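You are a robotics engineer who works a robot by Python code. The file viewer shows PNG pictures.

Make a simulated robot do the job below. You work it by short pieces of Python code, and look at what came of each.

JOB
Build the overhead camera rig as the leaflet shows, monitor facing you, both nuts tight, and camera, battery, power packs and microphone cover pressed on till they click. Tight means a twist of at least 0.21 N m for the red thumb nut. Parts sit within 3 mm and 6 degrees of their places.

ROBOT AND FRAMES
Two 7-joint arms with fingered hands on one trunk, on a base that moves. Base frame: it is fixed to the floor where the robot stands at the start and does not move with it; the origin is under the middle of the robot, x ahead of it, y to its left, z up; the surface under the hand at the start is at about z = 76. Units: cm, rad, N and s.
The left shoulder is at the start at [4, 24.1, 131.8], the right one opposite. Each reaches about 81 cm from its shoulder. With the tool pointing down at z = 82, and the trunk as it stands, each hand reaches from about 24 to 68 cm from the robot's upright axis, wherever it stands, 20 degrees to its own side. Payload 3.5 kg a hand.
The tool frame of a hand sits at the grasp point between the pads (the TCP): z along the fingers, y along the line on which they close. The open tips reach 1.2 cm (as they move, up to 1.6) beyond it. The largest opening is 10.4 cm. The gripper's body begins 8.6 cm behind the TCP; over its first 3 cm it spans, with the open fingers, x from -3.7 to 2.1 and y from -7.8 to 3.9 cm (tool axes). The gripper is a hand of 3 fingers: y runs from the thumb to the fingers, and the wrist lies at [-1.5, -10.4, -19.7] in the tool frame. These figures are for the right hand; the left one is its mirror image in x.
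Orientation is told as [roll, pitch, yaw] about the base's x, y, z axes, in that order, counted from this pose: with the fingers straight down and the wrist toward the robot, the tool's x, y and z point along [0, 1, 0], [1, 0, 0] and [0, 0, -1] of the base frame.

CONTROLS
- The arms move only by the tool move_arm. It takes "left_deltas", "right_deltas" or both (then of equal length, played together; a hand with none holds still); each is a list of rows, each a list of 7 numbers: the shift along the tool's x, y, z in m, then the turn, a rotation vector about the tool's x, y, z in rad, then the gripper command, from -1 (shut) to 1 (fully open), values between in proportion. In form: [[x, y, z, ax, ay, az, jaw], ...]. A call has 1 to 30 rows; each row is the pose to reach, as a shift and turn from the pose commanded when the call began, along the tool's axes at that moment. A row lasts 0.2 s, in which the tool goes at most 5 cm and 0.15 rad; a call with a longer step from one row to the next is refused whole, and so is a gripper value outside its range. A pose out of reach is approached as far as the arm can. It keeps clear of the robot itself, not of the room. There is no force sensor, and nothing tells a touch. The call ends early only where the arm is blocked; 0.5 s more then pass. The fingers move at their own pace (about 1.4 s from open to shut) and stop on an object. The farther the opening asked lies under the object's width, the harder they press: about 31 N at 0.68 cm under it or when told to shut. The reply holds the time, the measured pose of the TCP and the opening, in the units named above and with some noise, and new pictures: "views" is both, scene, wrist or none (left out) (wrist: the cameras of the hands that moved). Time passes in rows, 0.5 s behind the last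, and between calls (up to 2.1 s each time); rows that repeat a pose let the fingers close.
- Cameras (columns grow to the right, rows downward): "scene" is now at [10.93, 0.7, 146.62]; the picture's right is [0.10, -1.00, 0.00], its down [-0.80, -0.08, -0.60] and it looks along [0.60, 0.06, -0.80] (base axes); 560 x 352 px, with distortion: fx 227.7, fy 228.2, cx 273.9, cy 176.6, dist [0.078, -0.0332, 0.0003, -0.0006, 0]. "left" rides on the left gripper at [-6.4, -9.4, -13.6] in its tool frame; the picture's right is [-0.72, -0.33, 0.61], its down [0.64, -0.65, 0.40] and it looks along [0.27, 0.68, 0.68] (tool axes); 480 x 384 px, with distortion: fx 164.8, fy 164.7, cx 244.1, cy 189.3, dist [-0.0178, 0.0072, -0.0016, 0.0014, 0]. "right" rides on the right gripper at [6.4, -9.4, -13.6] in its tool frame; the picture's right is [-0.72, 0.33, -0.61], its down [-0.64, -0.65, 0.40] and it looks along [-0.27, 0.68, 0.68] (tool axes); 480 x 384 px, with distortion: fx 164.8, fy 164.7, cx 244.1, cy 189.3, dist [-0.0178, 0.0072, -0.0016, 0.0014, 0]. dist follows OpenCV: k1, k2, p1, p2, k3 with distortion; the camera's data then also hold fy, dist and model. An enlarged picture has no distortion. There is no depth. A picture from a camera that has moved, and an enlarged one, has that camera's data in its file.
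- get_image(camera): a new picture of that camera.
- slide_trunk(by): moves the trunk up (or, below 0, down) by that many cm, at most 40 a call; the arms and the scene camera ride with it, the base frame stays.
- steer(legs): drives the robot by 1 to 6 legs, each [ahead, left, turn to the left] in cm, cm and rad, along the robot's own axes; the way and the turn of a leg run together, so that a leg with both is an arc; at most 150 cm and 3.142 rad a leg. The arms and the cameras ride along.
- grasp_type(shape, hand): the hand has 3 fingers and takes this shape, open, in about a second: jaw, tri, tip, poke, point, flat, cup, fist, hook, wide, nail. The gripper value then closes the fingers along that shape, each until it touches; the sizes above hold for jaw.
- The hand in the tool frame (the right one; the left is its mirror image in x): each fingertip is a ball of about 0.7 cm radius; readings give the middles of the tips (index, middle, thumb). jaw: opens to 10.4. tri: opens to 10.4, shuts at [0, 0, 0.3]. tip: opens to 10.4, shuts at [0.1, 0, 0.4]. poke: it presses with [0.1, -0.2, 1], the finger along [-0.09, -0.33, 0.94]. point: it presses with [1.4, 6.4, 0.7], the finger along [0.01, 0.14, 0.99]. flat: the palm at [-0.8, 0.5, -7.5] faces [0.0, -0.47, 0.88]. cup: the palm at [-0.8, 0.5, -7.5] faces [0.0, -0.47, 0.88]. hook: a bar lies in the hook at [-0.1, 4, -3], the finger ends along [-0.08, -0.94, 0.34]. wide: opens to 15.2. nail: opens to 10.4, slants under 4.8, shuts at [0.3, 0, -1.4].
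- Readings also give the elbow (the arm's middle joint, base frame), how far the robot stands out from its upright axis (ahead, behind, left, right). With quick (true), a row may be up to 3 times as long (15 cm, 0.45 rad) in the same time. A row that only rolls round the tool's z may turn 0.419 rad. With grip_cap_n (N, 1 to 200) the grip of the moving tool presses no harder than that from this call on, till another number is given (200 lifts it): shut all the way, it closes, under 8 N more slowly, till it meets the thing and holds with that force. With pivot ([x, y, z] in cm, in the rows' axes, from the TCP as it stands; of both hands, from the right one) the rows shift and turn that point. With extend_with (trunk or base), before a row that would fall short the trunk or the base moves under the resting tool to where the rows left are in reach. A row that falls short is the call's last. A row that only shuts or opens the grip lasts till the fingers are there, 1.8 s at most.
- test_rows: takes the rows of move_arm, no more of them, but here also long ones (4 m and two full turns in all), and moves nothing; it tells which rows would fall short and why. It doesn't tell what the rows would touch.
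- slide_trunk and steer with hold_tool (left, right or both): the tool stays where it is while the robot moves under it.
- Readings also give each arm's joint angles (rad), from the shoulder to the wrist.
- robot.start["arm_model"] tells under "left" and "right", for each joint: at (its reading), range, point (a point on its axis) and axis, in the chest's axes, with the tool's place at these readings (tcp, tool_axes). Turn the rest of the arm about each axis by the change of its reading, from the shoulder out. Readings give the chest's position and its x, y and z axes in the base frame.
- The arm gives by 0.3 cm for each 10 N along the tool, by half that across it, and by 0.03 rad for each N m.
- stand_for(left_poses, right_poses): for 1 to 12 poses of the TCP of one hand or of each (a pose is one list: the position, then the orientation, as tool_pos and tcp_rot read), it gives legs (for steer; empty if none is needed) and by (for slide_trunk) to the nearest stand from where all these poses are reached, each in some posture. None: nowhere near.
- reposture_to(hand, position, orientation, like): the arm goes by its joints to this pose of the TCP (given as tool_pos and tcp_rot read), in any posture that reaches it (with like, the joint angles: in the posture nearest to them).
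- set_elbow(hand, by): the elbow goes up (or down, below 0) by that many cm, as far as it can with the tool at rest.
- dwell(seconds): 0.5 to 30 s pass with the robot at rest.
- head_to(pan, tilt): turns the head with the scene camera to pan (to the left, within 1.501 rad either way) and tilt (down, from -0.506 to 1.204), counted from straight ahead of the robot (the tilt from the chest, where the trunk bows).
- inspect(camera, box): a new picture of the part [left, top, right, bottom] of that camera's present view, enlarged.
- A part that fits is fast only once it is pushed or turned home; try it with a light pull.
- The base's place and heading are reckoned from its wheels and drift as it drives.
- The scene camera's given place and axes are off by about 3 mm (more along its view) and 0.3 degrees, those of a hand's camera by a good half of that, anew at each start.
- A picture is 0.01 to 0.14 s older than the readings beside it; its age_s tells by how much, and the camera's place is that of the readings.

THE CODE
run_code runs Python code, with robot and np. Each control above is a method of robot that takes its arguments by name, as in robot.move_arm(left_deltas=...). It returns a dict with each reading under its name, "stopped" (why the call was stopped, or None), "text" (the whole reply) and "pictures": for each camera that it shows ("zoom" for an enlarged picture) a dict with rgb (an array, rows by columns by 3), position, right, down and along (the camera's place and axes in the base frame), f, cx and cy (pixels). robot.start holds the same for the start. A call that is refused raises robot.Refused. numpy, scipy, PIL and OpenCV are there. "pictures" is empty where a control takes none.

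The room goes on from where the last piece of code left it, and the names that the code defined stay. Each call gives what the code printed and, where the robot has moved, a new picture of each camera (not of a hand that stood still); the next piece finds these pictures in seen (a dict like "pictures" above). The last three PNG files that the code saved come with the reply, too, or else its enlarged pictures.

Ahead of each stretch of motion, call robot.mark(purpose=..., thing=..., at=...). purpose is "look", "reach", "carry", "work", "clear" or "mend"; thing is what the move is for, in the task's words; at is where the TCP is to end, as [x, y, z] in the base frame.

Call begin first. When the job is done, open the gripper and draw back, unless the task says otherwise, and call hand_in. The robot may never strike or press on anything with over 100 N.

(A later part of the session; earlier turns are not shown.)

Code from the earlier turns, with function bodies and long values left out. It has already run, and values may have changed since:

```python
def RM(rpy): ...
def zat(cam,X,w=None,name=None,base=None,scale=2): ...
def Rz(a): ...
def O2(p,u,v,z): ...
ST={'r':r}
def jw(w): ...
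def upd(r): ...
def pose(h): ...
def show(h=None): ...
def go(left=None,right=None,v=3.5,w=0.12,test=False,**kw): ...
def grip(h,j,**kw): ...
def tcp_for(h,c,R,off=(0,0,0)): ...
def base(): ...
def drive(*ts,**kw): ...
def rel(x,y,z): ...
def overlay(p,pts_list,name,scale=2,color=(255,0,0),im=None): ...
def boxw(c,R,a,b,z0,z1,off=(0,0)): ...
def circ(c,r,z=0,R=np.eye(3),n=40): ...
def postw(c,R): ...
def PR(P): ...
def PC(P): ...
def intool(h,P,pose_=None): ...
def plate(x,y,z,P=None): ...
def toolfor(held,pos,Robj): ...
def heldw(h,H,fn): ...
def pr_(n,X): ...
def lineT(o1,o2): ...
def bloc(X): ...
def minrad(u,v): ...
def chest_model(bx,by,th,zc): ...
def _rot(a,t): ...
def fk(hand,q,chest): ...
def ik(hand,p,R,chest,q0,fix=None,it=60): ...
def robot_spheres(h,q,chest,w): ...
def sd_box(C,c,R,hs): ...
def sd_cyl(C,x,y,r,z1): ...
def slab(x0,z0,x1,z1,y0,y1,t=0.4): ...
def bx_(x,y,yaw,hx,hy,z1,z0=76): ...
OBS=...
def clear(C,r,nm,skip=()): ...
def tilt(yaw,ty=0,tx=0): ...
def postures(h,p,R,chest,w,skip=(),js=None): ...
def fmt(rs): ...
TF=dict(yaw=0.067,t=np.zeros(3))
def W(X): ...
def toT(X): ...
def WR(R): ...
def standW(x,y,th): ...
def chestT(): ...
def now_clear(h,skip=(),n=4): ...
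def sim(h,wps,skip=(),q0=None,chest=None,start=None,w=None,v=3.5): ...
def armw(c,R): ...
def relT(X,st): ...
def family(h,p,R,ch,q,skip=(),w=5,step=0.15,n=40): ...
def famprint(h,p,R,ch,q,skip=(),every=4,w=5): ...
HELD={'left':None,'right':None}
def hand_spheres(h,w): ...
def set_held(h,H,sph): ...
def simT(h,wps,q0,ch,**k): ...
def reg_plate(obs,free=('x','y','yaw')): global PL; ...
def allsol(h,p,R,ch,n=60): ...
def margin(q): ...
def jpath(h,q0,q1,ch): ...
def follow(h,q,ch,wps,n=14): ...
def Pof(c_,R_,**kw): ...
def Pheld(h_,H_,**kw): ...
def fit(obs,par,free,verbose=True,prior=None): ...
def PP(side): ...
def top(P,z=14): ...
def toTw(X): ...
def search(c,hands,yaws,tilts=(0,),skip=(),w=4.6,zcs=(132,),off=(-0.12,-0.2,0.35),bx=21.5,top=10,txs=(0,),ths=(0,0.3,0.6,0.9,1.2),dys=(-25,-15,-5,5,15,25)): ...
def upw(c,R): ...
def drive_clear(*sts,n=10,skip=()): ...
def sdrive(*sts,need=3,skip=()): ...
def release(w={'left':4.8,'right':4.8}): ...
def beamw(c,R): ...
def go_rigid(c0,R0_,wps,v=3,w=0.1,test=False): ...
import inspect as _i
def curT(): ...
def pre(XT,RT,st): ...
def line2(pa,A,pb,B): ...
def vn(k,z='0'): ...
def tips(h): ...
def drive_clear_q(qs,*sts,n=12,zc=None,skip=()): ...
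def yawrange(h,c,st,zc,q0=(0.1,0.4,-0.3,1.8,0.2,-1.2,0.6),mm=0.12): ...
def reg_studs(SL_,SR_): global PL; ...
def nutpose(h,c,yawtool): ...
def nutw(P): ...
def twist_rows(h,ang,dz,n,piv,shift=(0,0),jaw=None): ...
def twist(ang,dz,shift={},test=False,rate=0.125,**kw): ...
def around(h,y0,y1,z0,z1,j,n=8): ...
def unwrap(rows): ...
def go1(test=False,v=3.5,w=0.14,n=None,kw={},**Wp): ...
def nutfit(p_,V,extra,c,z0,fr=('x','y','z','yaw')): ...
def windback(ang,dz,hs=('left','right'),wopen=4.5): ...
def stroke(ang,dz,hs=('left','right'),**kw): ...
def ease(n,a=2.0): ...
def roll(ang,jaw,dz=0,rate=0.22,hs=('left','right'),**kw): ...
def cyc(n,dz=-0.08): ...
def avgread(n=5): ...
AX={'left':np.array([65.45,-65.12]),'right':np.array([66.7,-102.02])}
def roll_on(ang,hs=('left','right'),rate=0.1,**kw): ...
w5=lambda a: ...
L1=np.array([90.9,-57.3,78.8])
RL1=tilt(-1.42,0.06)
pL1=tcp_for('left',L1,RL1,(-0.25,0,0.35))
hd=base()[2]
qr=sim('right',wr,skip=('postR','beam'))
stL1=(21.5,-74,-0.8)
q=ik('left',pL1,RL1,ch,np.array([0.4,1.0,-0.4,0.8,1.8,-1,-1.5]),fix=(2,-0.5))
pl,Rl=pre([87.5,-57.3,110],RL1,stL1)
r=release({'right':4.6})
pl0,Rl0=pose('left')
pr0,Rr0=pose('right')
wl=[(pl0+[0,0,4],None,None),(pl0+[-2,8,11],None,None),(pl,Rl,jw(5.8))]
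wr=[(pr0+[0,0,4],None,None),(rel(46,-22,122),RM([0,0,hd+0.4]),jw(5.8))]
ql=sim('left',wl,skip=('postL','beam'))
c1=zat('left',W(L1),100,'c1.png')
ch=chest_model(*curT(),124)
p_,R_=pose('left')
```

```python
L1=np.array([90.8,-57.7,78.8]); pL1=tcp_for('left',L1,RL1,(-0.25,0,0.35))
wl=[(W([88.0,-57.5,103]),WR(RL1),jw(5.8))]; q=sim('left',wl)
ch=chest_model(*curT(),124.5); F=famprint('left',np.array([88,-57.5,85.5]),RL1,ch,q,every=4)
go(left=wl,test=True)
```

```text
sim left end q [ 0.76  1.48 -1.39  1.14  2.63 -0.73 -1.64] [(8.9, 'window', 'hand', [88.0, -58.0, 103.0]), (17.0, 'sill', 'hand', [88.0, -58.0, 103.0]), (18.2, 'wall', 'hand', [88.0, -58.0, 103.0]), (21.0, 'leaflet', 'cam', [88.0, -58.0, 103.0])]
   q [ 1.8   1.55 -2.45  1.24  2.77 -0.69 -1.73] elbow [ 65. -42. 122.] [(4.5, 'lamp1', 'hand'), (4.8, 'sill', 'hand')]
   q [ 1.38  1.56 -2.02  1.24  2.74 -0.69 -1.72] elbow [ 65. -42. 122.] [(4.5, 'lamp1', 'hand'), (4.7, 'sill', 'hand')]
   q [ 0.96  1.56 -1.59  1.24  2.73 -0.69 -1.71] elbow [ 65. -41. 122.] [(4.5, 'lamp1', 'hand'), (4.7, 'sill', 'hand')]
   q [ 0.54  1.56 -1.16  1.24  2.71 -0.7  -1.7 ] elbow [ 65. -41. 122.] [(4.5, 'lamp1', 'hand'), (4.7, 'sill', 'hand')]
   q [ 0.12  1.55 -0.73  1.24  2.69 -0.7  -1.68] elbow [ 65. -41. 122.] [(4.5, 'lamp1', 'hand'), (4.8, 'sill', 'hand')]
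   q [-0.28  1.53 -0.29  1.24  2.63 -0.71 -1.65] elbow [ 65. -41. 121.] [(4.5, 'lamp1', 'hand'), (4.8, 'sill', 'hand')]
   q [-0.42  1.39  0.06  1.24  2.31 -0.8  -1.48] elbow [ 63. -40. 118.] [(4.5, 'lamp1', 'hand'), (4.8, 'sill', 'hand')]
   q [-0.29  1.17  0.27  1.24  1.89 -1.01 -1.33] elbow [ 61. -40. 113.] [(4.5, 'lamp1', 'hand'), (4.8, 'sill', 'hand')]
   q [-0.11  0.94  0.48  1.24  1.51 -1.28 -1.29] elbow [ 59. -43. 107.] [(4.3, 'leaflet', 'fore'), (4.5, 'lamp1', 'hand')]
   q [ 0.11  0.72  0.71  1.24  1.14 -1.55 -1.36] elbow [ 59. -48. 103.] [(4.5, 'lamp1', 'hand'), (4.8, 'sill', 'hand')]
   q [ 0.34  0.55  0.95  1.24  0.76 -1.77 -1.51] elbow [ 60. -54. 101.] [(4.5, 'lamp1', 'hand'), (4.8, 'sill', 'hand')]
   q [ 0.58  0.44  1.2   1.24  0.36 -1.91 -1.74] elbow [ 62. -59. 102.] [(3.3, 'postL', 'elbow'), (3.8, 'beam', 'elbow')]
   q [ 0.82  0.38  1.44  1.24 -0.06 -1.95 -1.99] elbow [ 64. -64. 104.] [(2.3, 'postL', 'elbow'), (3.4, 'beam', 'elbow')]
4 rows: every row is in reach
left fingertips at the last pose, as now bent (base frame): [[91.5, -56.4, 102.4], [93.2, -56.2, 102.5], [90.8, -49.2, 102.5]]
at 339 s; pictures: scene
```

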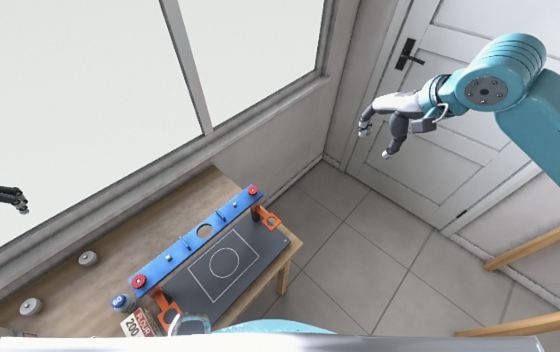

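```python
wl=[(W([89.3,-57.6,101.5]),WR(RL1),jw(5.8))]; q=sim('left',wl)
F=famprint('left',np.array([89.3,-57.6,84.5]),RL1,chest_model(*curT(),125.1),q,every=6)
t=go(left=wl,test=True)
if 'every row' in t['text']:
    go(left=wl,v=2.5); r=upd(robot.slide_trunk(by=-17)); print(r.get('stopped')); show(); now_clear('left'); print(toT(pose('left')[0]))
    c2=zat('left',W(L1),120,'c2.png')
```

```text
sim left end q [ 0.75  1.39 -1.38  1.    2.65 -0.78 -1.68] [(7.6, 'window', 'hand', [89.0, -58.0, 102.0]), (15.2, 'sill', 'hand', [89.0, -58.0, 102.0]), (16.2, 'wall', 'hand', [89.0, -58.0, 102.0]), (20.4, 'lamp1', 'hand', [89.0, -58.0, 102.0])]
   q [ 1.12  1.47 -1.8   1.1   2.82 -0.73 -1.79] elbow [ 66. -43. 121.] [(3.4, 'sill', 'hand'), (3.5, 'lamp1', 'hand')]
   q [ 0.55  1.47 -1.13  1.1   2.66 -0.75 -1.7 ] elbow [ 66. -43. 120.] [(3.4, 'sill', 'hand'), (3.5, 'lamp1', 'hand')]
   q [ 0.04  1.39 -0.46  1.1   2.41 -0.81 -1.57] elbow [ 64. -42. 118.] [(3.4, 'sill', 'hand'), (3.5, 'lamp1', 'hand')]
   q [-0.1   1.15  0.11  1.1   1.88 -1.04 -1.39] elbow [ 62. -42. 113.] [(3.4, 'sill', 'hand'), (3.5, 'lamp1', 'hand')]
   q [ 0.1   0.83  0.54  1.1   1.3  -1.4  -1.39] elbow [ 60. -46. 106.] [(3.4, 'sill', 'hand'), (3.5, 'lamp1', 'hand')]
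   q [ 0.4   0.57  0.95  1.1   0.71 -1.72 -1.58] elbow [ 61. -54. 102.] [(3.4, 'sill', 'hand'), (3.5, 'lamp1', 'hand')]
   q [ 0.73  0.44  1.35  1.1   0.09 -1.85 -1.91] elbow [ 64. -62. 104.] [(3.4, 'sill', 'hand'), (3.5, 'lamp1', 'hand')]
   q [ 1.08  0.43  1.75  1.1  -0.53 -1.78 -2.25] elbow [ 68. -66. 110.] [(3.4, 'sill', 'hand'), (3.5, 'lamp1', 'hand')]
4 rows: every row is in reach
left fingertips at the last pose, as now bent (base frame): [[92.8, -56.5, 100.9], [94.5, -56.3, 101.0], [92.1, -49.3, 101.0]]
left at [92.88, -52.79, 101.52] [0.061, -0.001, -1.386] w 5.65 err [0.12 0.13 0.02]
None
left [92.8, -52.88, 84.41] [0.059, 0.0, -1.393] w 5.65 q [-0.009, 1.382, -0.389, 1.11, 2.384, -0.819, -1.571] el [67.43, -37.82, 118.07]
right [43.01, -119.42, 105.26] [-0.001, -0.001, -0.365] w 5.63 q [0.846, 0.89, -0.564, 2.182, 0.981, -1.522, 0.496] el [8.17, -119.24, 112.03]
t 343.4 base [25.04, -71.27, -0.766] chest [27.59, -73.69, 125.22] out [53.2, 24.0, 72.2, 54.2]
left clear [(3.4, 'sill', 'hand'), (3.6, 'lamp1', 'hand'), (6.7, 'wall', 'hand'), (7.5, 'window', 'hand')] q [-0.009, 1.382, -0.389, 1.11, 2.384, -0.819, -1.571]
[ 89.344 -57.562  84.41 ]
at 343 s; pictures: scene, right, left, c2.png
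```

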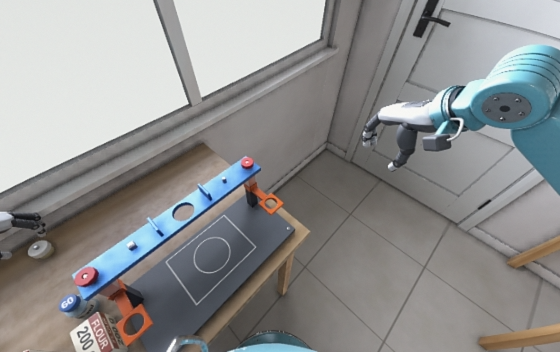

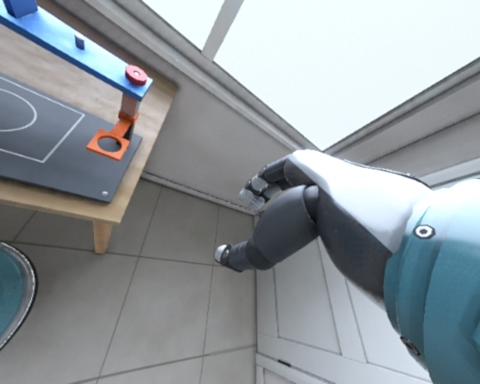

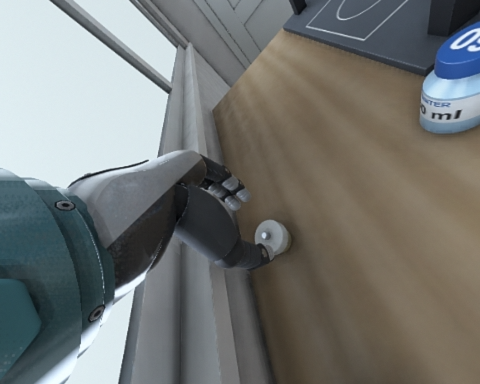

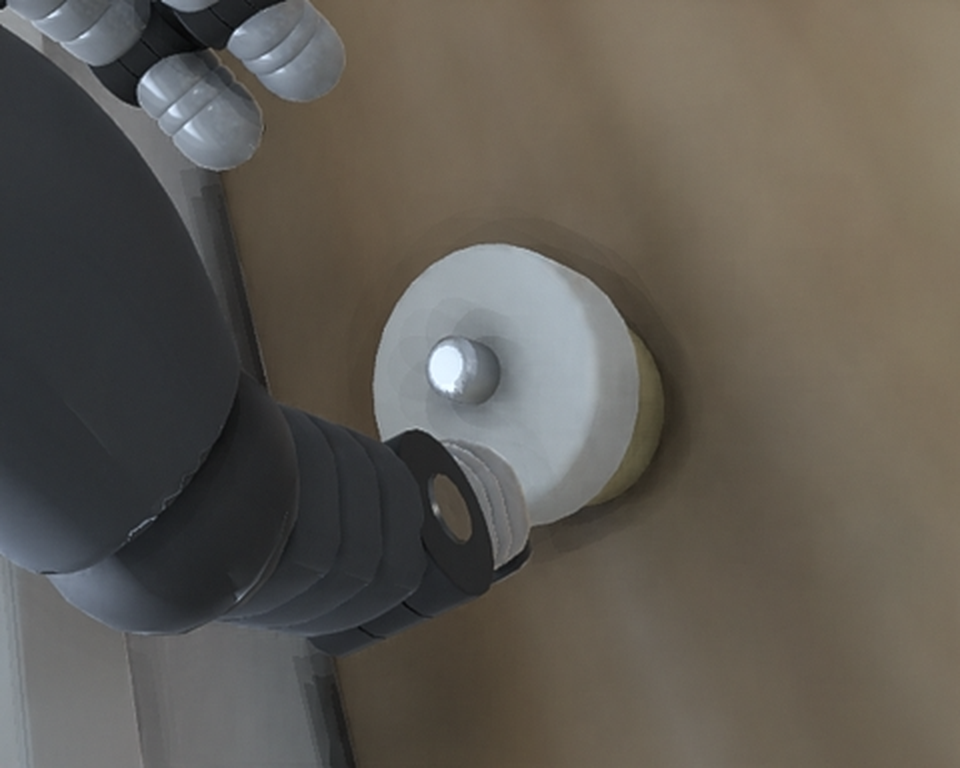

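```python
def ci(p_,c,r_,pts): return [(p_,['circ',c,r_],*u) for u in pts]
o=ci(c2,'0,0,0','R',[(373,390),(385,323),(420,270),(470,246),(510,246)])+ci(c2,'0,0,-t','R',[(625,322),(639,390),(628,450),(595,497),(545,523)])+ci(c2,'0,0,76.15-z','rb',[(655,362),(663,410),(650,460),(615,497)])+[(c2,'0,0,hp',446,365)]
o+=ci(c1,'0,0,0','R',[(386,350),(400,303),(435,275),(395,395),(425,435)])+ci(c1,'0,0,-t','R',[(583,385),(570,428),(535,455),(572,335)])+[(c1,'0,0,hp',459,358)]
X0=W([90.8,-57.7,79.3]); LP=fit(o,dict(x=X0[0],y=X0[1],z=79.3,yaw=0,R=2.15,t=1.1,rb=1.6,hp=0.9),['x','y','z','R','t','rb','hp']); print(toT(PC(LP)))
def lampw(P):
    c=PC(P); R=PR(P); return circ(c,P['R'],0,R)+circ(c,P['R'],-P['t'],R)+circ(c,P['rb'],-P.get('H',3.1),R)+circ(c,0.3,P['hp'],R)+circ(c,0.45,0,R)
LP['H']=LP['z']-76.15; overlay(c2,lampw(LP),'o.png')
```

```text
x=94.281(0.02) y=-53.137(0.017) z=78.810(0.059) R=2.227(0.016) t=1.413(0.085) rb=1.984(0.026) hp=0.915(0.059) | rms 0.014 max 0.05@13
[ 90.817 -57.864  78.81 ]
at 343 s; pictures: o.png
```

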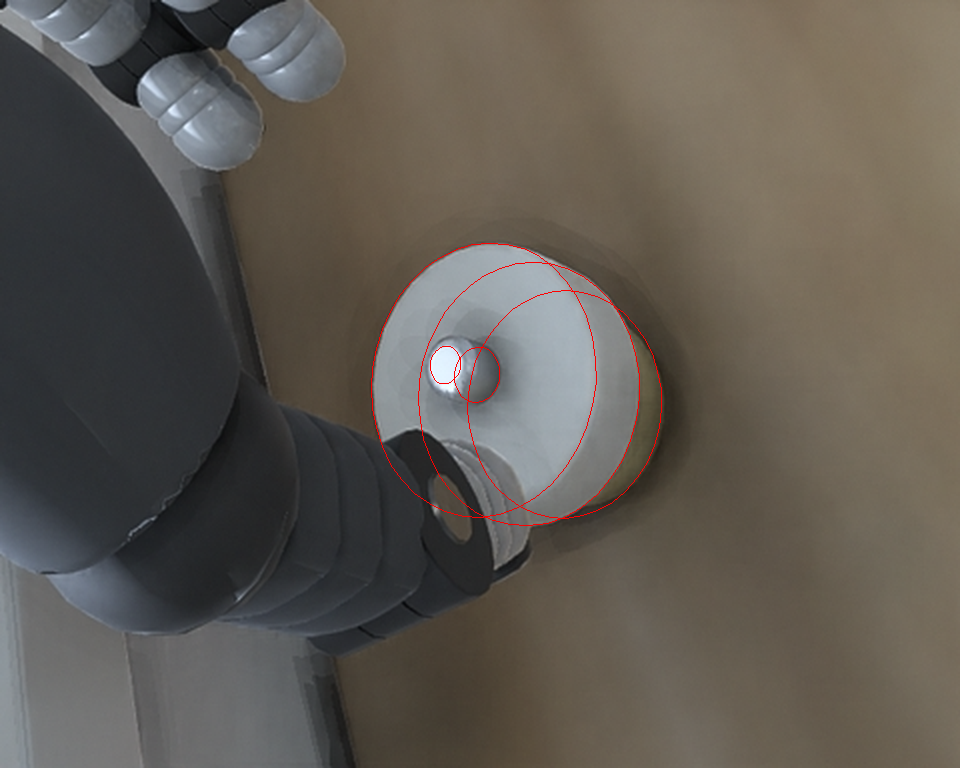

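```python
LP2=fit(o[:15],dict(LP,z=79.15),['x','y','R','t','rb','hp']); print(toT(PC(LP2)))
L1=np.r_[(toT(PC(LP2))[:2]*0.65+toT(PC(LP))[:2]*0.35),78.52]; pL1=tcp_for('left',L1,RL1,(-0.25,0,0.35))
wl=[(W(pL1+[-0.15,0,2.2]),WR(RL1),jw(5.8)),(W(pL1),WR(RL1),jw(5.6))]; sim('left',wl,skip=('lamp1',))
go(left=wl,v=1.5); grip('left',-1,grip_cap_n=14)
c3=zat('left',pose('left')[0],110,'c3.png')
```

```text
x=94.098(0.027) y=-53.002(0.024) R=2.175(0.021) t=1.440(0.108) rb=1.787(0.032) hp=0.865(0.067) | rms 0.009 max 0.03@2
[ 90.638 -57.724  79.15 ]
sim left end q [ 0.26  1.14 -0.47  0.8   2.19 -0.94 -1.66] [(2.2, 'sill', 'hand', [90.0, -58.0, 80.0]), (5.5, 'wall', 'hand', [90.0, -58.0, 79.0]), (6.5, 'window', 'hand', [90.0, -58.0, 80.0]), (7.6, 'leaflet', 'fore', [90.0, -58.0, 79.0])]
left at [93.96, -53.18, 78.9] [0.062, 0.001, -1.385] w 5.65 err [ 0.06 -0.08  0.05]
left grip 3.83 [93.96, -53.15, 78.91] [0.064, 0.002, -1.385] [[-0.68, 2.42, 0.52], [1.18, 2.51, 0.29], [-0.01, -2.76, 0.28]]
at 346 s; pictures: scene, left, c3.png
```

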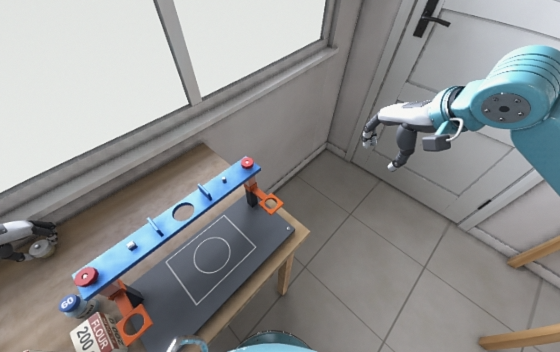

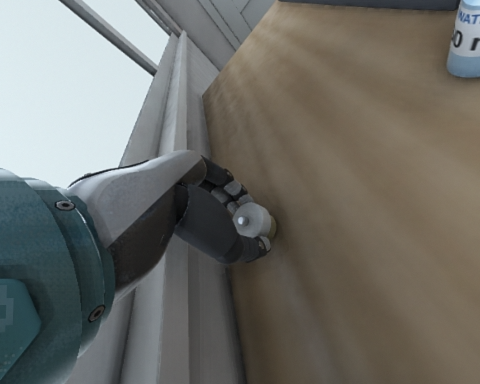

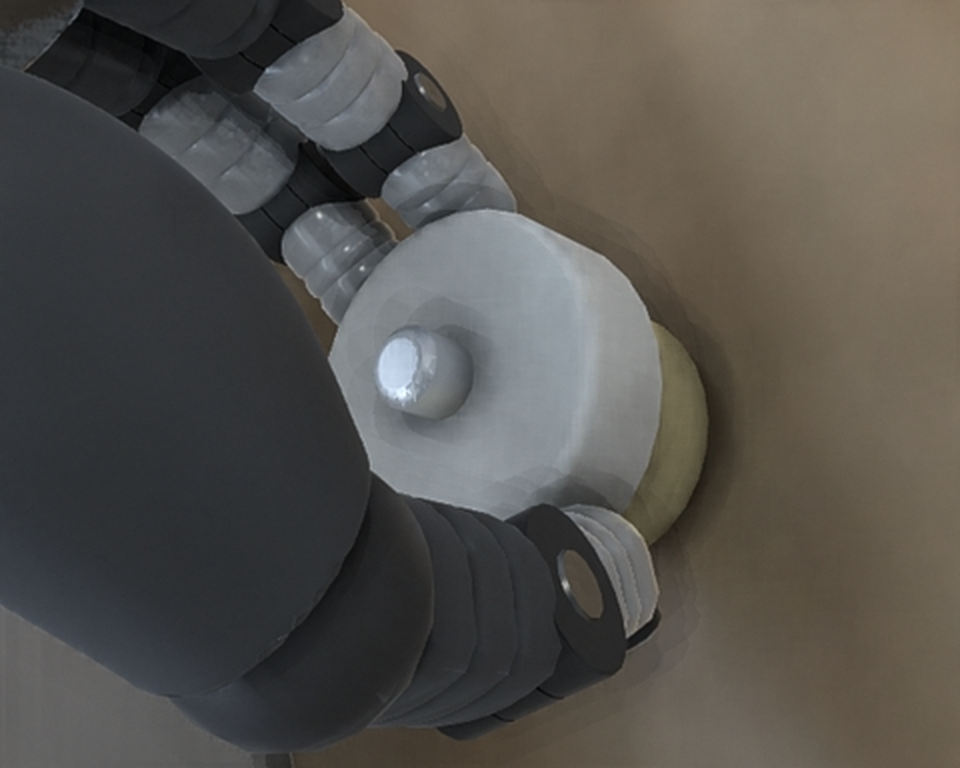

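```python
o3=ci(c3,'0,0,0','R',[(330,350),(360,285),(410,235),(470,210),(515,212),(385,487),(450,510),(582,330),(578,420)])+ci(c3,'0,0,-t','R',[(625,275),(655,330),(662,390),(650,455),(628,510)])+ci(c3,'0,0,76.15-z','rb',[(680,342),(705,390),(706,450),(685,505),(655,540)])+[(c3,'0,0,hp',398,363)]
LP3=fit(o3+o[:15],dict(LP2),['x','y','z','R','t','rb','hp']); print(toT(PC(LP3)))
LP3=fit(o3,dict(LP2,R=2.15),['x','y','z','t','rb','hp']); print(toT(PC(LP3))); LP3['H']=LP3['z']-76.15
HL={'left':intool('left',LP3)}
stL2=(21.5,-31,0.38); RL2=tilt(0.9,0); L2=np.array([88.0,-40.6,78.52]); pL2=tcp_for('right',L2,RL2,(-0.25,0,0.35))
OBS.pop('lamp1')
pl0,Rl0=pose('left'); hd=base()[2]; pr,Rr=pre([86.5,-41.5,106],RL2,stL2); print(toT(pr))
wl=[(pl0+[-0.3,0,3],None,None),(pl0+[-3,0,12],None,None),(rel(43,38,104),RM([0,0,hd-0.5]),None)]; wr=[(pr,Rr,jw(5.8))]
ql=sim('left',wl); qr=sim('right',wr)
drive_clear_q({'left':ql,'right':qr},stL2); drive_clear_q({'left':ql,'right':qr},(18,-58,0.1),stL2)
```

```text
x=93.660(0.027) y=-52.824(0.022) z=80.062(0.042) R=1.904(0.011) t=1.818(0.036) rb=1.325(0.025) hp=0.682(0.036) | rms 0.112 max 0.42@5
[ 90.206 -57.533  80.062]
x=94.812(0.05) y=-54.012(0.047) z=78.320(0.071) t=1.842(0.044) rb=2.563(0.064) hp=0.890(0.046) | rms 0.105 max 0.34@5
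[ 91.32  -58.756  78.32 ]
left in tool: origin [0.64 1.01 0.63] rot vs upright [-0.014  0.063  1.385]
[  36.34  -137.923  106.   ]
sim left end q [-0.22  2.29 -0.26  2.03  2.84 -0.21 -0.94] [(2.4, 'sill', 'hand', [90.0, -58.0, 80.0]), (5.6, 'wall', 'hand', [90.0, -58.0, 80.0]), (6.5, 'window', 'hand', [90.0, -58.0, 80.0]), (7.6, 'leaflet', 'elbow', [90.0, -58.0, 80.0])]
sim right end q [ 1.01  0.88 -0.52  1.54  1.22 -1.39 -0.17] [(23.9, 'armR', 'hand', [38.0, -123.0, 105.0]), (25.0, 'beam', 'hand', [38.0, -123.0, 105.0]), (25.7, 'postR', 'hand', [38.0, -123.0, 105.0]), (31.3, 'walls', 'hand', [38.0, -123.0, 105.0])]
left (0.6, 'leaflet', 'hand') right (8.5, 'postR', 'hand') max x 27.7
left (0.1, 'leaflet', 'hand') right (8.4, 'postR', 'hand') max x 21.7
at 346 s; pictures: none, as the robot has not moved
```

```python
o3=[x for i_,x in enumerate(o3) if i_ not in(5,6)]
LP3=fit(o3+o[:15],dict(LP2),['x','y','z','R','t','rb','hp']); print(toT(PC(LP3)))
LP3=fit(o3,dict(LP2,R=2.15),['x','y','z','t','rb','hp']); print(toT(PC(LP3))); LP3['H']=LP3['z']-76.15
HL={'left':intool('left',LP3)}
robot.mark(purpose='carry',thing='lamp',at=plate(-8.5,18.5,11).round(1).tolist())
go(left=[(pl0+[-0.8,0,4],None,None)],v=1.5)
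r=upd(robot.slide_trunk(by=19)); show(); now_clear('left')
```

```text
x=93.784(0.029) y=-52.801(0.022) z=79.918(0.045) R=2.053(0.013) t=1.531(0.039) rb=1.382(0.027) hp=0.737(0.037) | rms 0.077 max 0.23@15
[ 90.331 -57.514  79.918]
x=94.222(0.042) y=-53.243(0.04) z=79.338(0.061) t=1.516(0.041) rb=1.741(0.048) hp=0.808(0.047) | rms 0.018 max 0.07@5
[ 90.754 -57.969  79.338]
left in tool: origin [ 0.27  0.14 -0.41] rot vs upright [-0.014  0.063  1.385]
left at [93.09, -53.13, 82.71] [0.064, 0.002, -1.385] w 3.48 err [-0.07  0.02 -0.2 ]
left [93.17, -53.22, 101.67] [0.064, 0.001, -1.385] w 3.43 q [0.117, 0.997, 0.077, 0.92, 1.637, -1.147, -1.431] el [64.22, -40.41, 128.66]
right [43.03, -119.47, 123.95] [-0.001, 0.003, -0.365] w 5.63 q [0.801, 0.824, -0.581, 2.059, 0.955, -1.51, 0.422] el [8.22, -117.29, 130.55]
t 350.5 base [25.05, -71.27, -0.766] chest [25.51, -71.69, 144.29] out [53.2, 24.0, 72.3, 52.8]
left clear [(7.3, 'window', 'hand'), (15.4, 'sill', 'hand'), (16.3, 'wall', 'hand'), (19.9, 'leaflet', 'fore')] q [0.117, 0.997, 0.077, 0.92, 1.637, -1.147, -1.431]
at 351 s; pictures: scene, right, left
```

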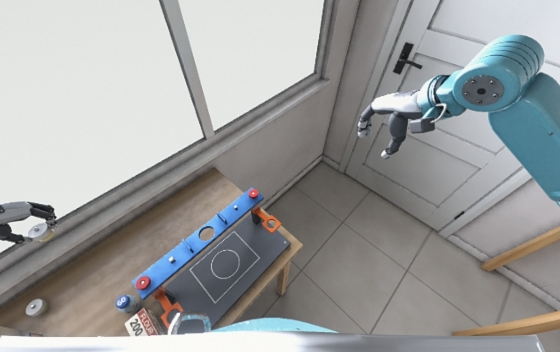

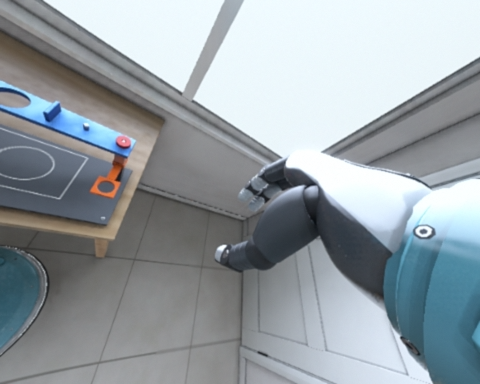

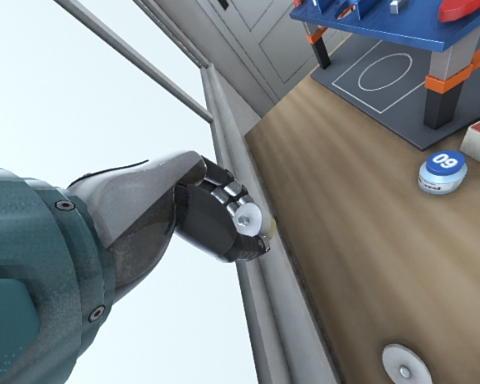

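```python
print(ST['r']['left_fingertips']); c4=zat('left',pose('left')[0],110,'c4.png')
HELD['left']=np.array([[0.27,0.1,0.4,2.2],[0.27,0.1,1.4,1.8]])
pr,Rr=pre([86.5,-41.5,104.5],RL2,stL2); hd=base()[2]
wl=[(rel(44,30,111),RM([0,0,hd-0.5]),None)]; wr=[(pr,Rr,jw(5.8))]
ql=sim('left',wl); qr=sim('right',wr)
drive_clear_q({'left':ql,'right':qr},(17,-60,-0.1),stL2); drive_clear_q({'left':ql,'right':qr},(18,-62,0.2),stL2)
```

```text
[[-0.68, 2.42, 0.52], [1.24, 2.42, 0.34], [-0.01, -2.71, 0.33]]
sim left end q [ 0.26  0.86 -0.27  1.93  0.95 -1.18 -0.04] [(7.7, 'window', 'hand', [89.0, -59.0, 102.0]), (10.4, 'window', 'wrist', [86.0, -63.0, 104.0]), (13.4, 'walls', 'hand', [73.0, -84.0, 111.0]), (13.9, 'sill', 'hand', [89.0, -59.0, 102.0])]
sim right end q [ 0.72  0.68 -0.62  1.11  1.17 -0.94 -0.49] [(33.9, 'beam', 'hand', [37.0, -129.0, 116.0]), (34.0, 'postR', 'hand', [37.0, -129.0, 116.0]), (34.2, 'armR', 'hand', [37.0, -134.0, 110.0]), (39.0, 'walls', 'hand', [37.0, -125.0, 121.0])]
left (5.8, 'leaflet', 'hand') right (6.3, 'walls', 'hand') max x 21.7
left (5.9, 'leaflet', 'hand') right (7.9, 'postR', 'hand') max x 21.5
at 351 s; pictures: c4.png
```

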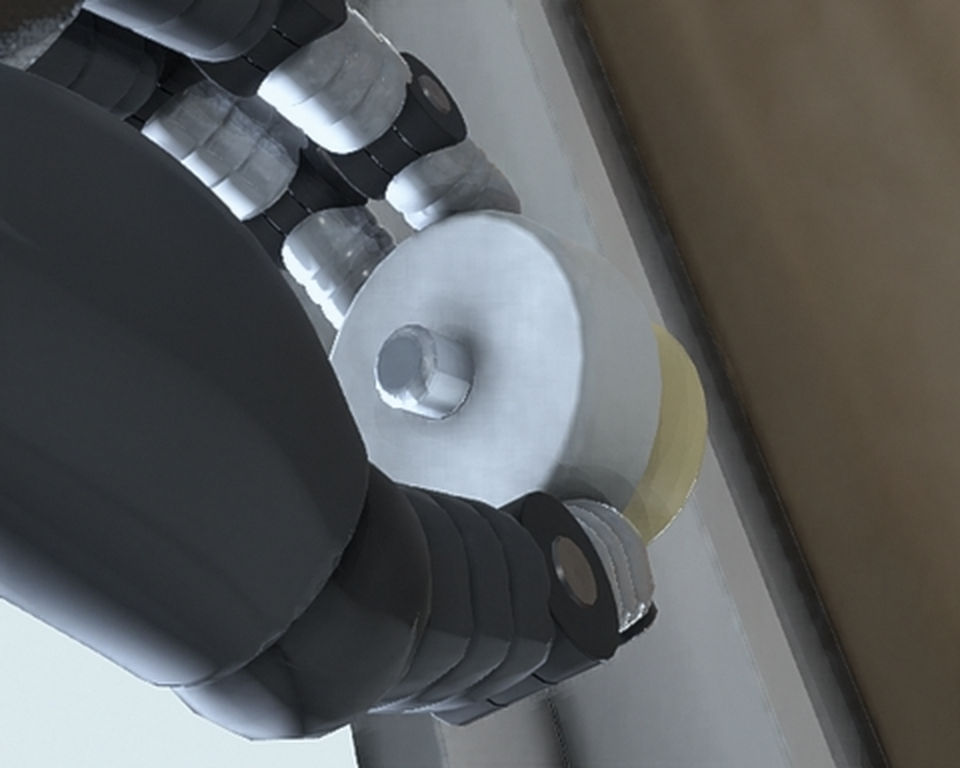

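```python
robot.mark(purpose='reach',thing='second lamp',at=W(pL2).round(1).tolist())
go(left=wl,right=wr); sdrive((18,-62,0.2),stL2); print(curT(),toT(pose('right')[0]),toT(pose('left')[0]))
def slide_check(by,skip=()):
    ch=chest_model(*curT(),ST['r']['chest position'][2]+by)
    for h in('left','right'):
        p,R=pose(h); F=family(h,toT(p)+[0,0,by],Rz(-TF['yaw'])@R,ch,np.array(ST['r'][h+'_joint angles']),n=9)
        print(h,[(round(q[2],1),clear(*robot_spheres(h,q,ch,ST['r'][h+'_width']),skip)[0]) for q in F[::4]])
slide_check(-19.5)
c1=zat('right',W(L2),100,'c1.png')
```

```text
left at [77.63, -80.21, 111.12] [0.003, -0.007, -1.263] w 3.45 err [ 0.07 -0.06  0.12]
right at [42.43, -134.69, 104.63] [-0.004, 0.003, -0.251] w 5.63 err [0.16 0.13 0.13]
drive clear (5.6, 'leaflet', 'hand', 'left') max base x 21.5
left [54.28, 14.95, 111.16] [0.002, 0.005, -0.11] w 3.45 q [0.26, 0.85, -0.265, 1.934, 0.946, -1.201, -0.042] el [16.65, 17.12, 125.0]
right [89.88, -39.3, 104.66] [-0.005, 0.001, 0.902] w 5.63 q [0.717, 0.681, -0.616, 1.121, 1.147, -0.948, -0.473] el [59.33, -60.11, 127.33]
t 358.2 base [24.94, -29.17, 0.392] chest [25.51, -29.32, 144.43] out [63.2, 24.0, 53.8, 49.3]
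[ 22.239 -31.793   0.361] [ 86.84 -43.9  104.66] [ 52.911  11.411 111.16 ]
left [(np.float64(-1.0), (4.5, 'leaflet', 'hand')), (np.float64(-0.6), (4.5, 'leaflet', 'hand')), (np.float64(-0.2), (4.5, 'leaflet', 'hand')), (np.float64(0.1), (4.5, 'leaflet', 'hand')), (np.float64(0.3), (4.5, 'leaflet', 'hand'))]
right [(np.float64(-1.5), (4.1, 'sill', 'hand')), (np.float64(-1.0), (4.1, 'sill', 'hand')), (np.float64(-0.6), (4.1, 'sill', 'hand')), (np.float64(-0.2), (3.8, 'postL', 'elbow')), (np.float64(0.2), (4.1, 'sill', 'hand'))]
at 358 s; pictures: scene, right, left, c1.png
```

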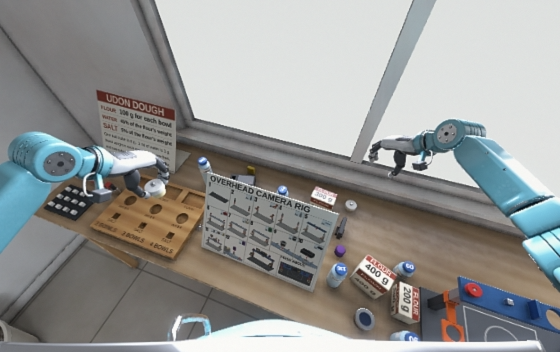

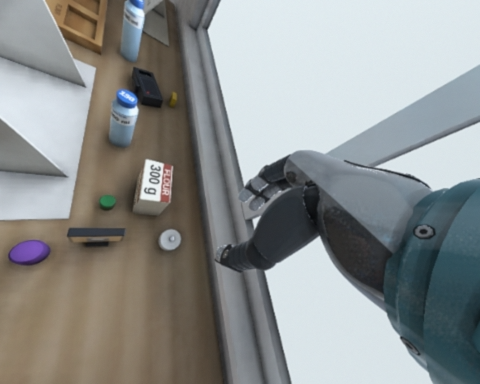

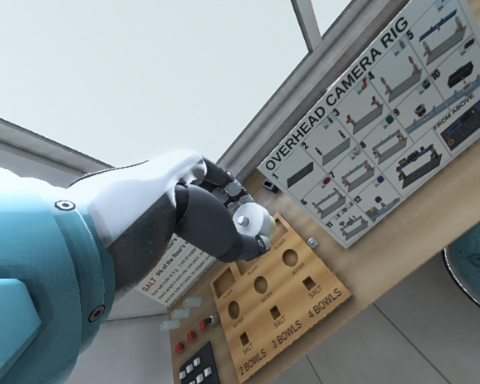

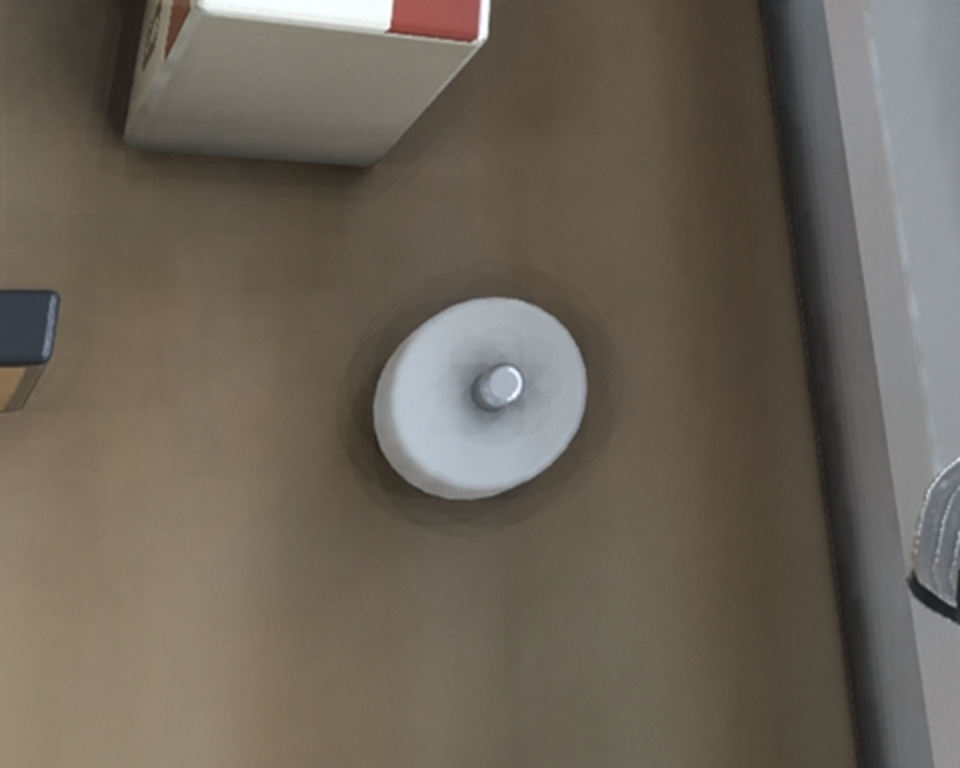

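```python
print(toT(O2(c1,505,382,80.15)))
p_,R_=pose('right'); ch=chest_model(*curT(),126.4)
F=famprint('right',toT(p_)-[0,0,18],Rz(-TF['yaw'])@R_,ch,np.array(ST['r']['right_joint angles']),skip=('sill','lamp2','window','wall','fl300','mon','pack1'),every=3)
r=upd(robot.slide_trunk(by=-18)); show(); now_clear('right'); now_clear('left')
c2=zat('right',W(L2),120,'c2.png')
```

```text
[ 87.891 -40.877  80.15 ]
   q [ 1.74  0.76 -2.53  1.27  2.84 -0.18 -1.01] elbow [ 64. -63. 126.] [(12.8, 'leaflet', 'cam'), (14.4, 'fl400', 'cam')]
   q [ 1.7   0.8  -2.43  1.27  2.51 -0.2  -0.74] elbow [ 63. -64. 125.] [(12.8, 'leaflet', 'cam'), (14.4, 'fl400', 'cam')]
   q [ 1.62  0.85 -2.27  1.27  2.18 -0.26 -0.5 ] elbow [ 63. -65. 124.] [(12.8, 'leaflet', 'cam'), (14.4, 'fl400', 'cam')]
   q [ 1.49  0.91 -2.03  1.27  1.89 -0.35 -0.34] elbow [ 62. -66. 122.] [(12.8, 'leaflet', 'cam'), (14.4, 'fl400', 'cam')]
   q [ 1.31  0.94 -1.71  1.27  1.67 -0.48 -0.28] elbow [ 61. -67. 119.] [(12.8, 'leaflet', 'cam'), (14.3, 'postL', 'fore')]
   q [ 1.1   0.94 -1.37  1.27  1.5  -0.61 -0.27] elbow [ 60. -68. 116.] [(12.0, 'postL', 'fore'), (12.8, 'leaflet', 'cam')]
   q [ 0.91  0.89 -1.03  1.27  1.35 -0.74 -0.31] elbow [ 58. -67. 113.] [(9.5, 'postL', 'fore'), (10.6, 'beam', 'fore')]
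   q [ 0.74  0.79 -0.7   1.27  1.19 -0.89 -0.37] elbow [ 57. -66. 110.] [(7.0, 'postL', 'elbow'), (8.2, 'beam', 'fore')]
   q [ 0.63  0.65 -0.38  1.27  1.01 -1.05 -0.47] elbow [ 55. -64. 106.] [(5.0, 'postL', 'elbow'), (6.1, 'beam', 'elbow')]
   q [ 0.58  0.47 -0.09  1.27  0.81 -1.21 -0.6 ] elbow [ 54. -60. 104.] [(5.5, 'postL', 'elbow'), (6.0, 'beam', 'elbow')]
   q [ 0.59  0.28  0.18  1.27  0.6  -1.35 -0.77] elbow [ 54. -55. 102.] [(8.5, 'postL', 'elbow'), (8.7, 'beam', 'elbow')]
   q [ 0.65  0.1   0.45  1.27  0.37 -1.44 -0.95] elbow [ 54. -50. 102.] [(9.4, 'fl400', 'elbow'), (9.8, 'b135', 'elbow')]
   q [ 0.75 -0.06  0.71  1.27  0.13 -1.49 -1.15] elbow [ 54. -46. 104.] [(8.9, 'leaflet', 'fore'), (9.5, 'b135', 'elbow')]
   q [ 0.88 -0.17  0.99  1.27 -0.1  -1.49 -1.34] elbow [ 55. -42. 106.] [(6.2, 'leaflet', 'fore'), (11.6, 'b135', 'elbow')]
   q [ 1.05 -0.25  1.28  1.27 -0.33 -1.45 -1.53] elbow [ 57. -39. 110.] [(5.0, 'leaflet', 'fore'), (14.4, 'fl400', 'cam')]
   q [ 1.22 -0.27  1.57  1.27 -0.54 -1.37 -1.7 ] elbow [ 59. -38. 114.] [(6.0, 'leaflet', 'fore'), (14.4, 'fl400', 'cam')]
   q [ 1.4  -0.25  1.87  1.27 -0.75 -1.26 -1.86] elbow [ 60. -38. 118.] [(8.7, 'leaflet', 'fore'), (14.4, 'fl400', 'cam')]
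   q [ 1.57 -0.17  2.17  1.27 -0.95 -1.11 -2.  ] elbow [ 62. -39. 122.] [(12.0, 'leaflet', 'fore'), (14.4, 'fl400', 'cam')]
   q [ 1.71 -0.04  2.46  1.27 -1.14 -0.94 -2.11] elbow [ 64. -42. 126.] [(12.8, 'leaflet', 'cam'), (14.4, 'fl400', 'cam')]
left [54.27, 15.22, 93.1] [0.002, 0.004, -0.11] w 3.46 q [0.276, 1.002, -0.326, 2.035, 0.977, -1.089, 0.075] el [16.42, 20.35, 110.06]
right [89.86, -39.02, 86.71] [-0.005, 0.001, 0.904] w 5.63 q [0.639, 0.679, -0.431, 1.286, 1.038, -1.031, -0.44] el [59.12, -60.35, 106.9]
t 361.1 base [24.76, -29.27, 0.394] chest [27.78, -27.92, 126.38] out [63.3, 24.0, 56.7, 49.3]
right clear [(4.3, 'sill', 'hand'), (5.3, 'postL', 'elbow'), (6.0, 'fl300', 'hand'), (6.1, 'lamp2', 'hand')] q [0.639, 0.679, -0.431, 1.286, 1.038, -1.031, -0.44]
left clear [(5.3, 'leaflet', 'hand'), (12.1, 'support', 'hand'), (20.6, 'b180', 'hand'), (27.0, 'cam', 'hand')] q [0.276, 1.002, -0.326, 2.035, 0.977, -1.089, 0.075]
at 361 s; pictures: scene, right, left, c2.png
```

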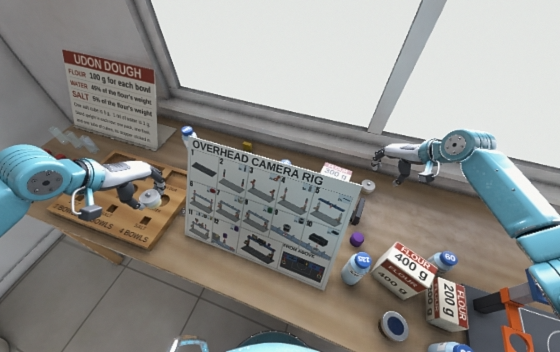

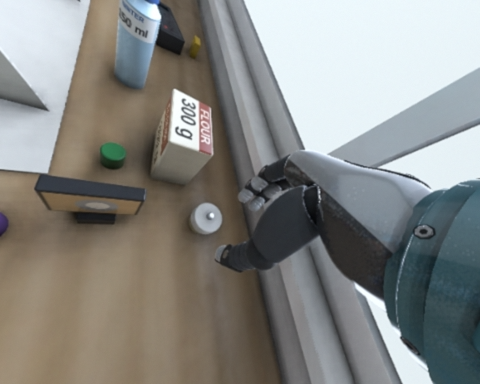

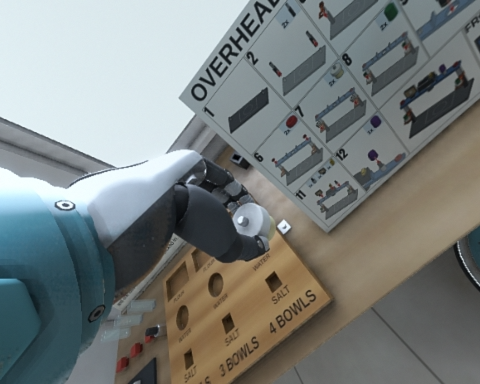

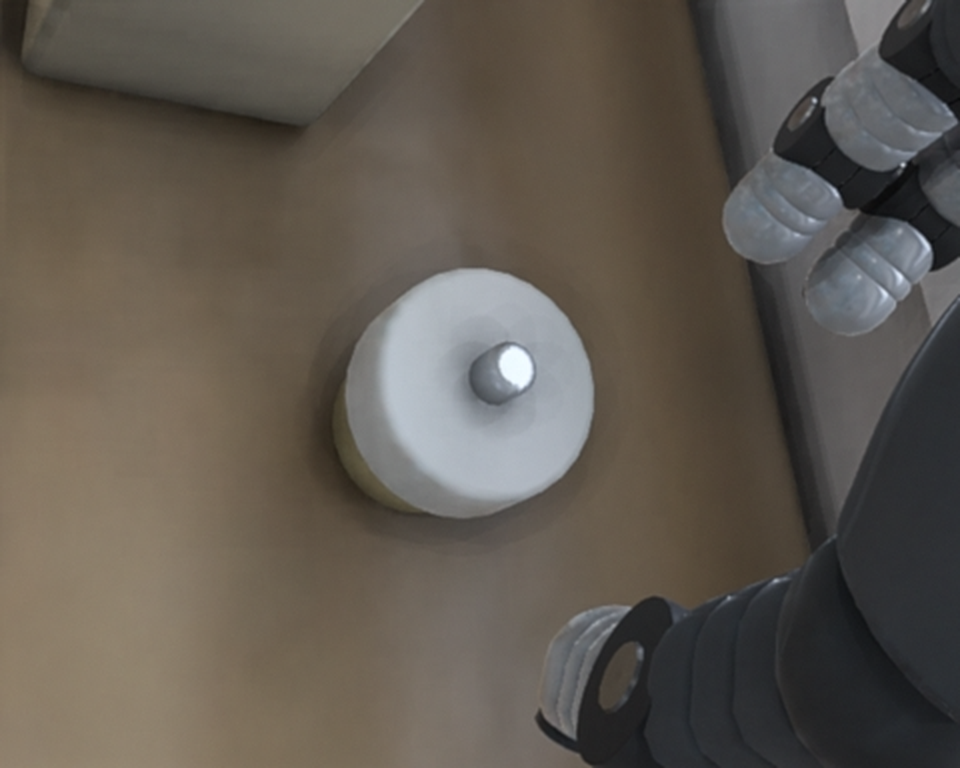

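```python
d3=zat('right',W([76,-36,79.5]),150,'d3.png')
o=ci(c2,'0,0,0','R',[(470,268),(540,291),(580,340),(595,400),(575,458),(530,494),(420,284)])+ci(c2,'0,0,-t','R',[(346,390),(352,440),(385,487),(430,512),(465,518),(362,338)])+ci(c2,'0,0,76.15-z','rb',[(333,425),(343,465),(370,497),(400,511)])+[(c2,'0,0,hp',516,367)]
X0=W([87.9,-40.9,79.25]); P_=dict(x=X0[0],y=X0[1],z=79.25,yaw=0,R=2.16,t=1.5,rb=1.73,hp=0.85)
LQ=fit(o,P_,['x','y','R','t','rb','hp']); print(toT(PC(LQ))); LQ2=fit(o,P_,['x','y','z','t','rb','hp']); print(toT(PC(LQ2)))
L2=np.r_[toT(PC(LQ))[:2],78.55]; pL2=tcp_for('right',L2,RL2,(-0.25,-0.05,0.35))
wr=[(W(pL2+[-0.2,-0.3,3.2]),WR(RL2),jw(5.8)),(W(pL2),WR(RL2),jw(5.6))]; sim('right',wr,skip=('lamp2',)); go(right=wr,test=True)
```

```text
x=90.768(0.023) y=-36.228(0.015) R=2.167(0.014) t=1.436(0.086) rb=1.742(0.027) hp=0.895(0.066) | rms 0.010 max 0.02@3
[ 87.821 -40.857  79.25 ]
x=90.737(0.07) y=-36.245(0.038) z=79.308(0.108) t=1.439(0.08) rb=1.712(0.07) hp=0.890(0.063) | rms 0.010 max 0.02@3
[ 87.79  -40.872  79.308]
sim right end q [ 0.7   0.5  -0.48  0.93  1.06 -0.86 -0.68] [(3.0, 'sill', 'hand', [88.0, -41.0, 80.0]), (3.4, 'fl300', 'hand', [88.0, -41.0, 80.0]), (5.3, 'postL', 'elbow', [87.0, -43.0, 86.0]), (5.6, 'mon', 'hand', [88.0, -41.0, 79.0])]
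4 rows: every row is in reach
right fingertips at the last pose, as now bent (base frame): [[92.3, -33.0, 78.5], [93.7, -34.0, 78.4], [88.5, -39.1, 78.5]]
at 361 s; pictures: scene, d3.png
```

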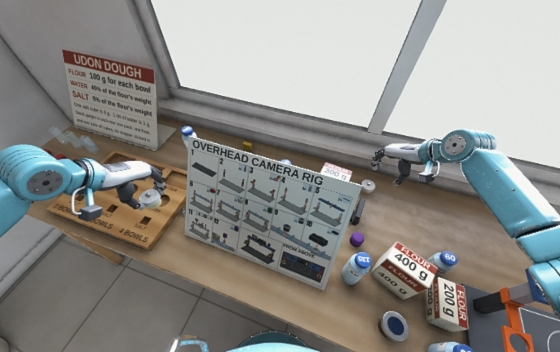

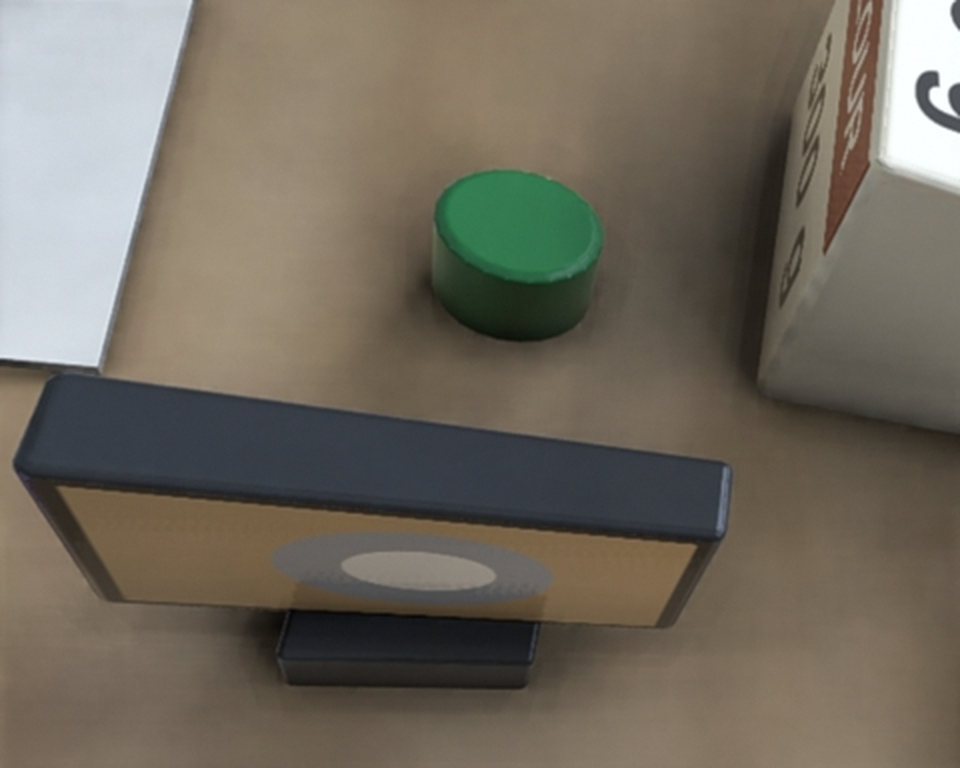

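```python
go(right=wr,v=2); grip('right',-1,grip_cap_n=14)
c3=zat('right',pose('right')[0],110,'c3.png')
```

```text
right at [90.53, -36.17, 78.87] [0.001, 0.004, 0.928] w 5.63 err [-0.07 -0.13 -0.03]
right grip 3.78 [90.53, -36.15, 78.9] [0.001, 0.004, 0.928] [[0.6, 2.6, 0.42], [-1.1, 2.53, 0.41], [-0.02, -2.64, 0.37]]
at 364 s; pictures: scene, right, c3.png
```

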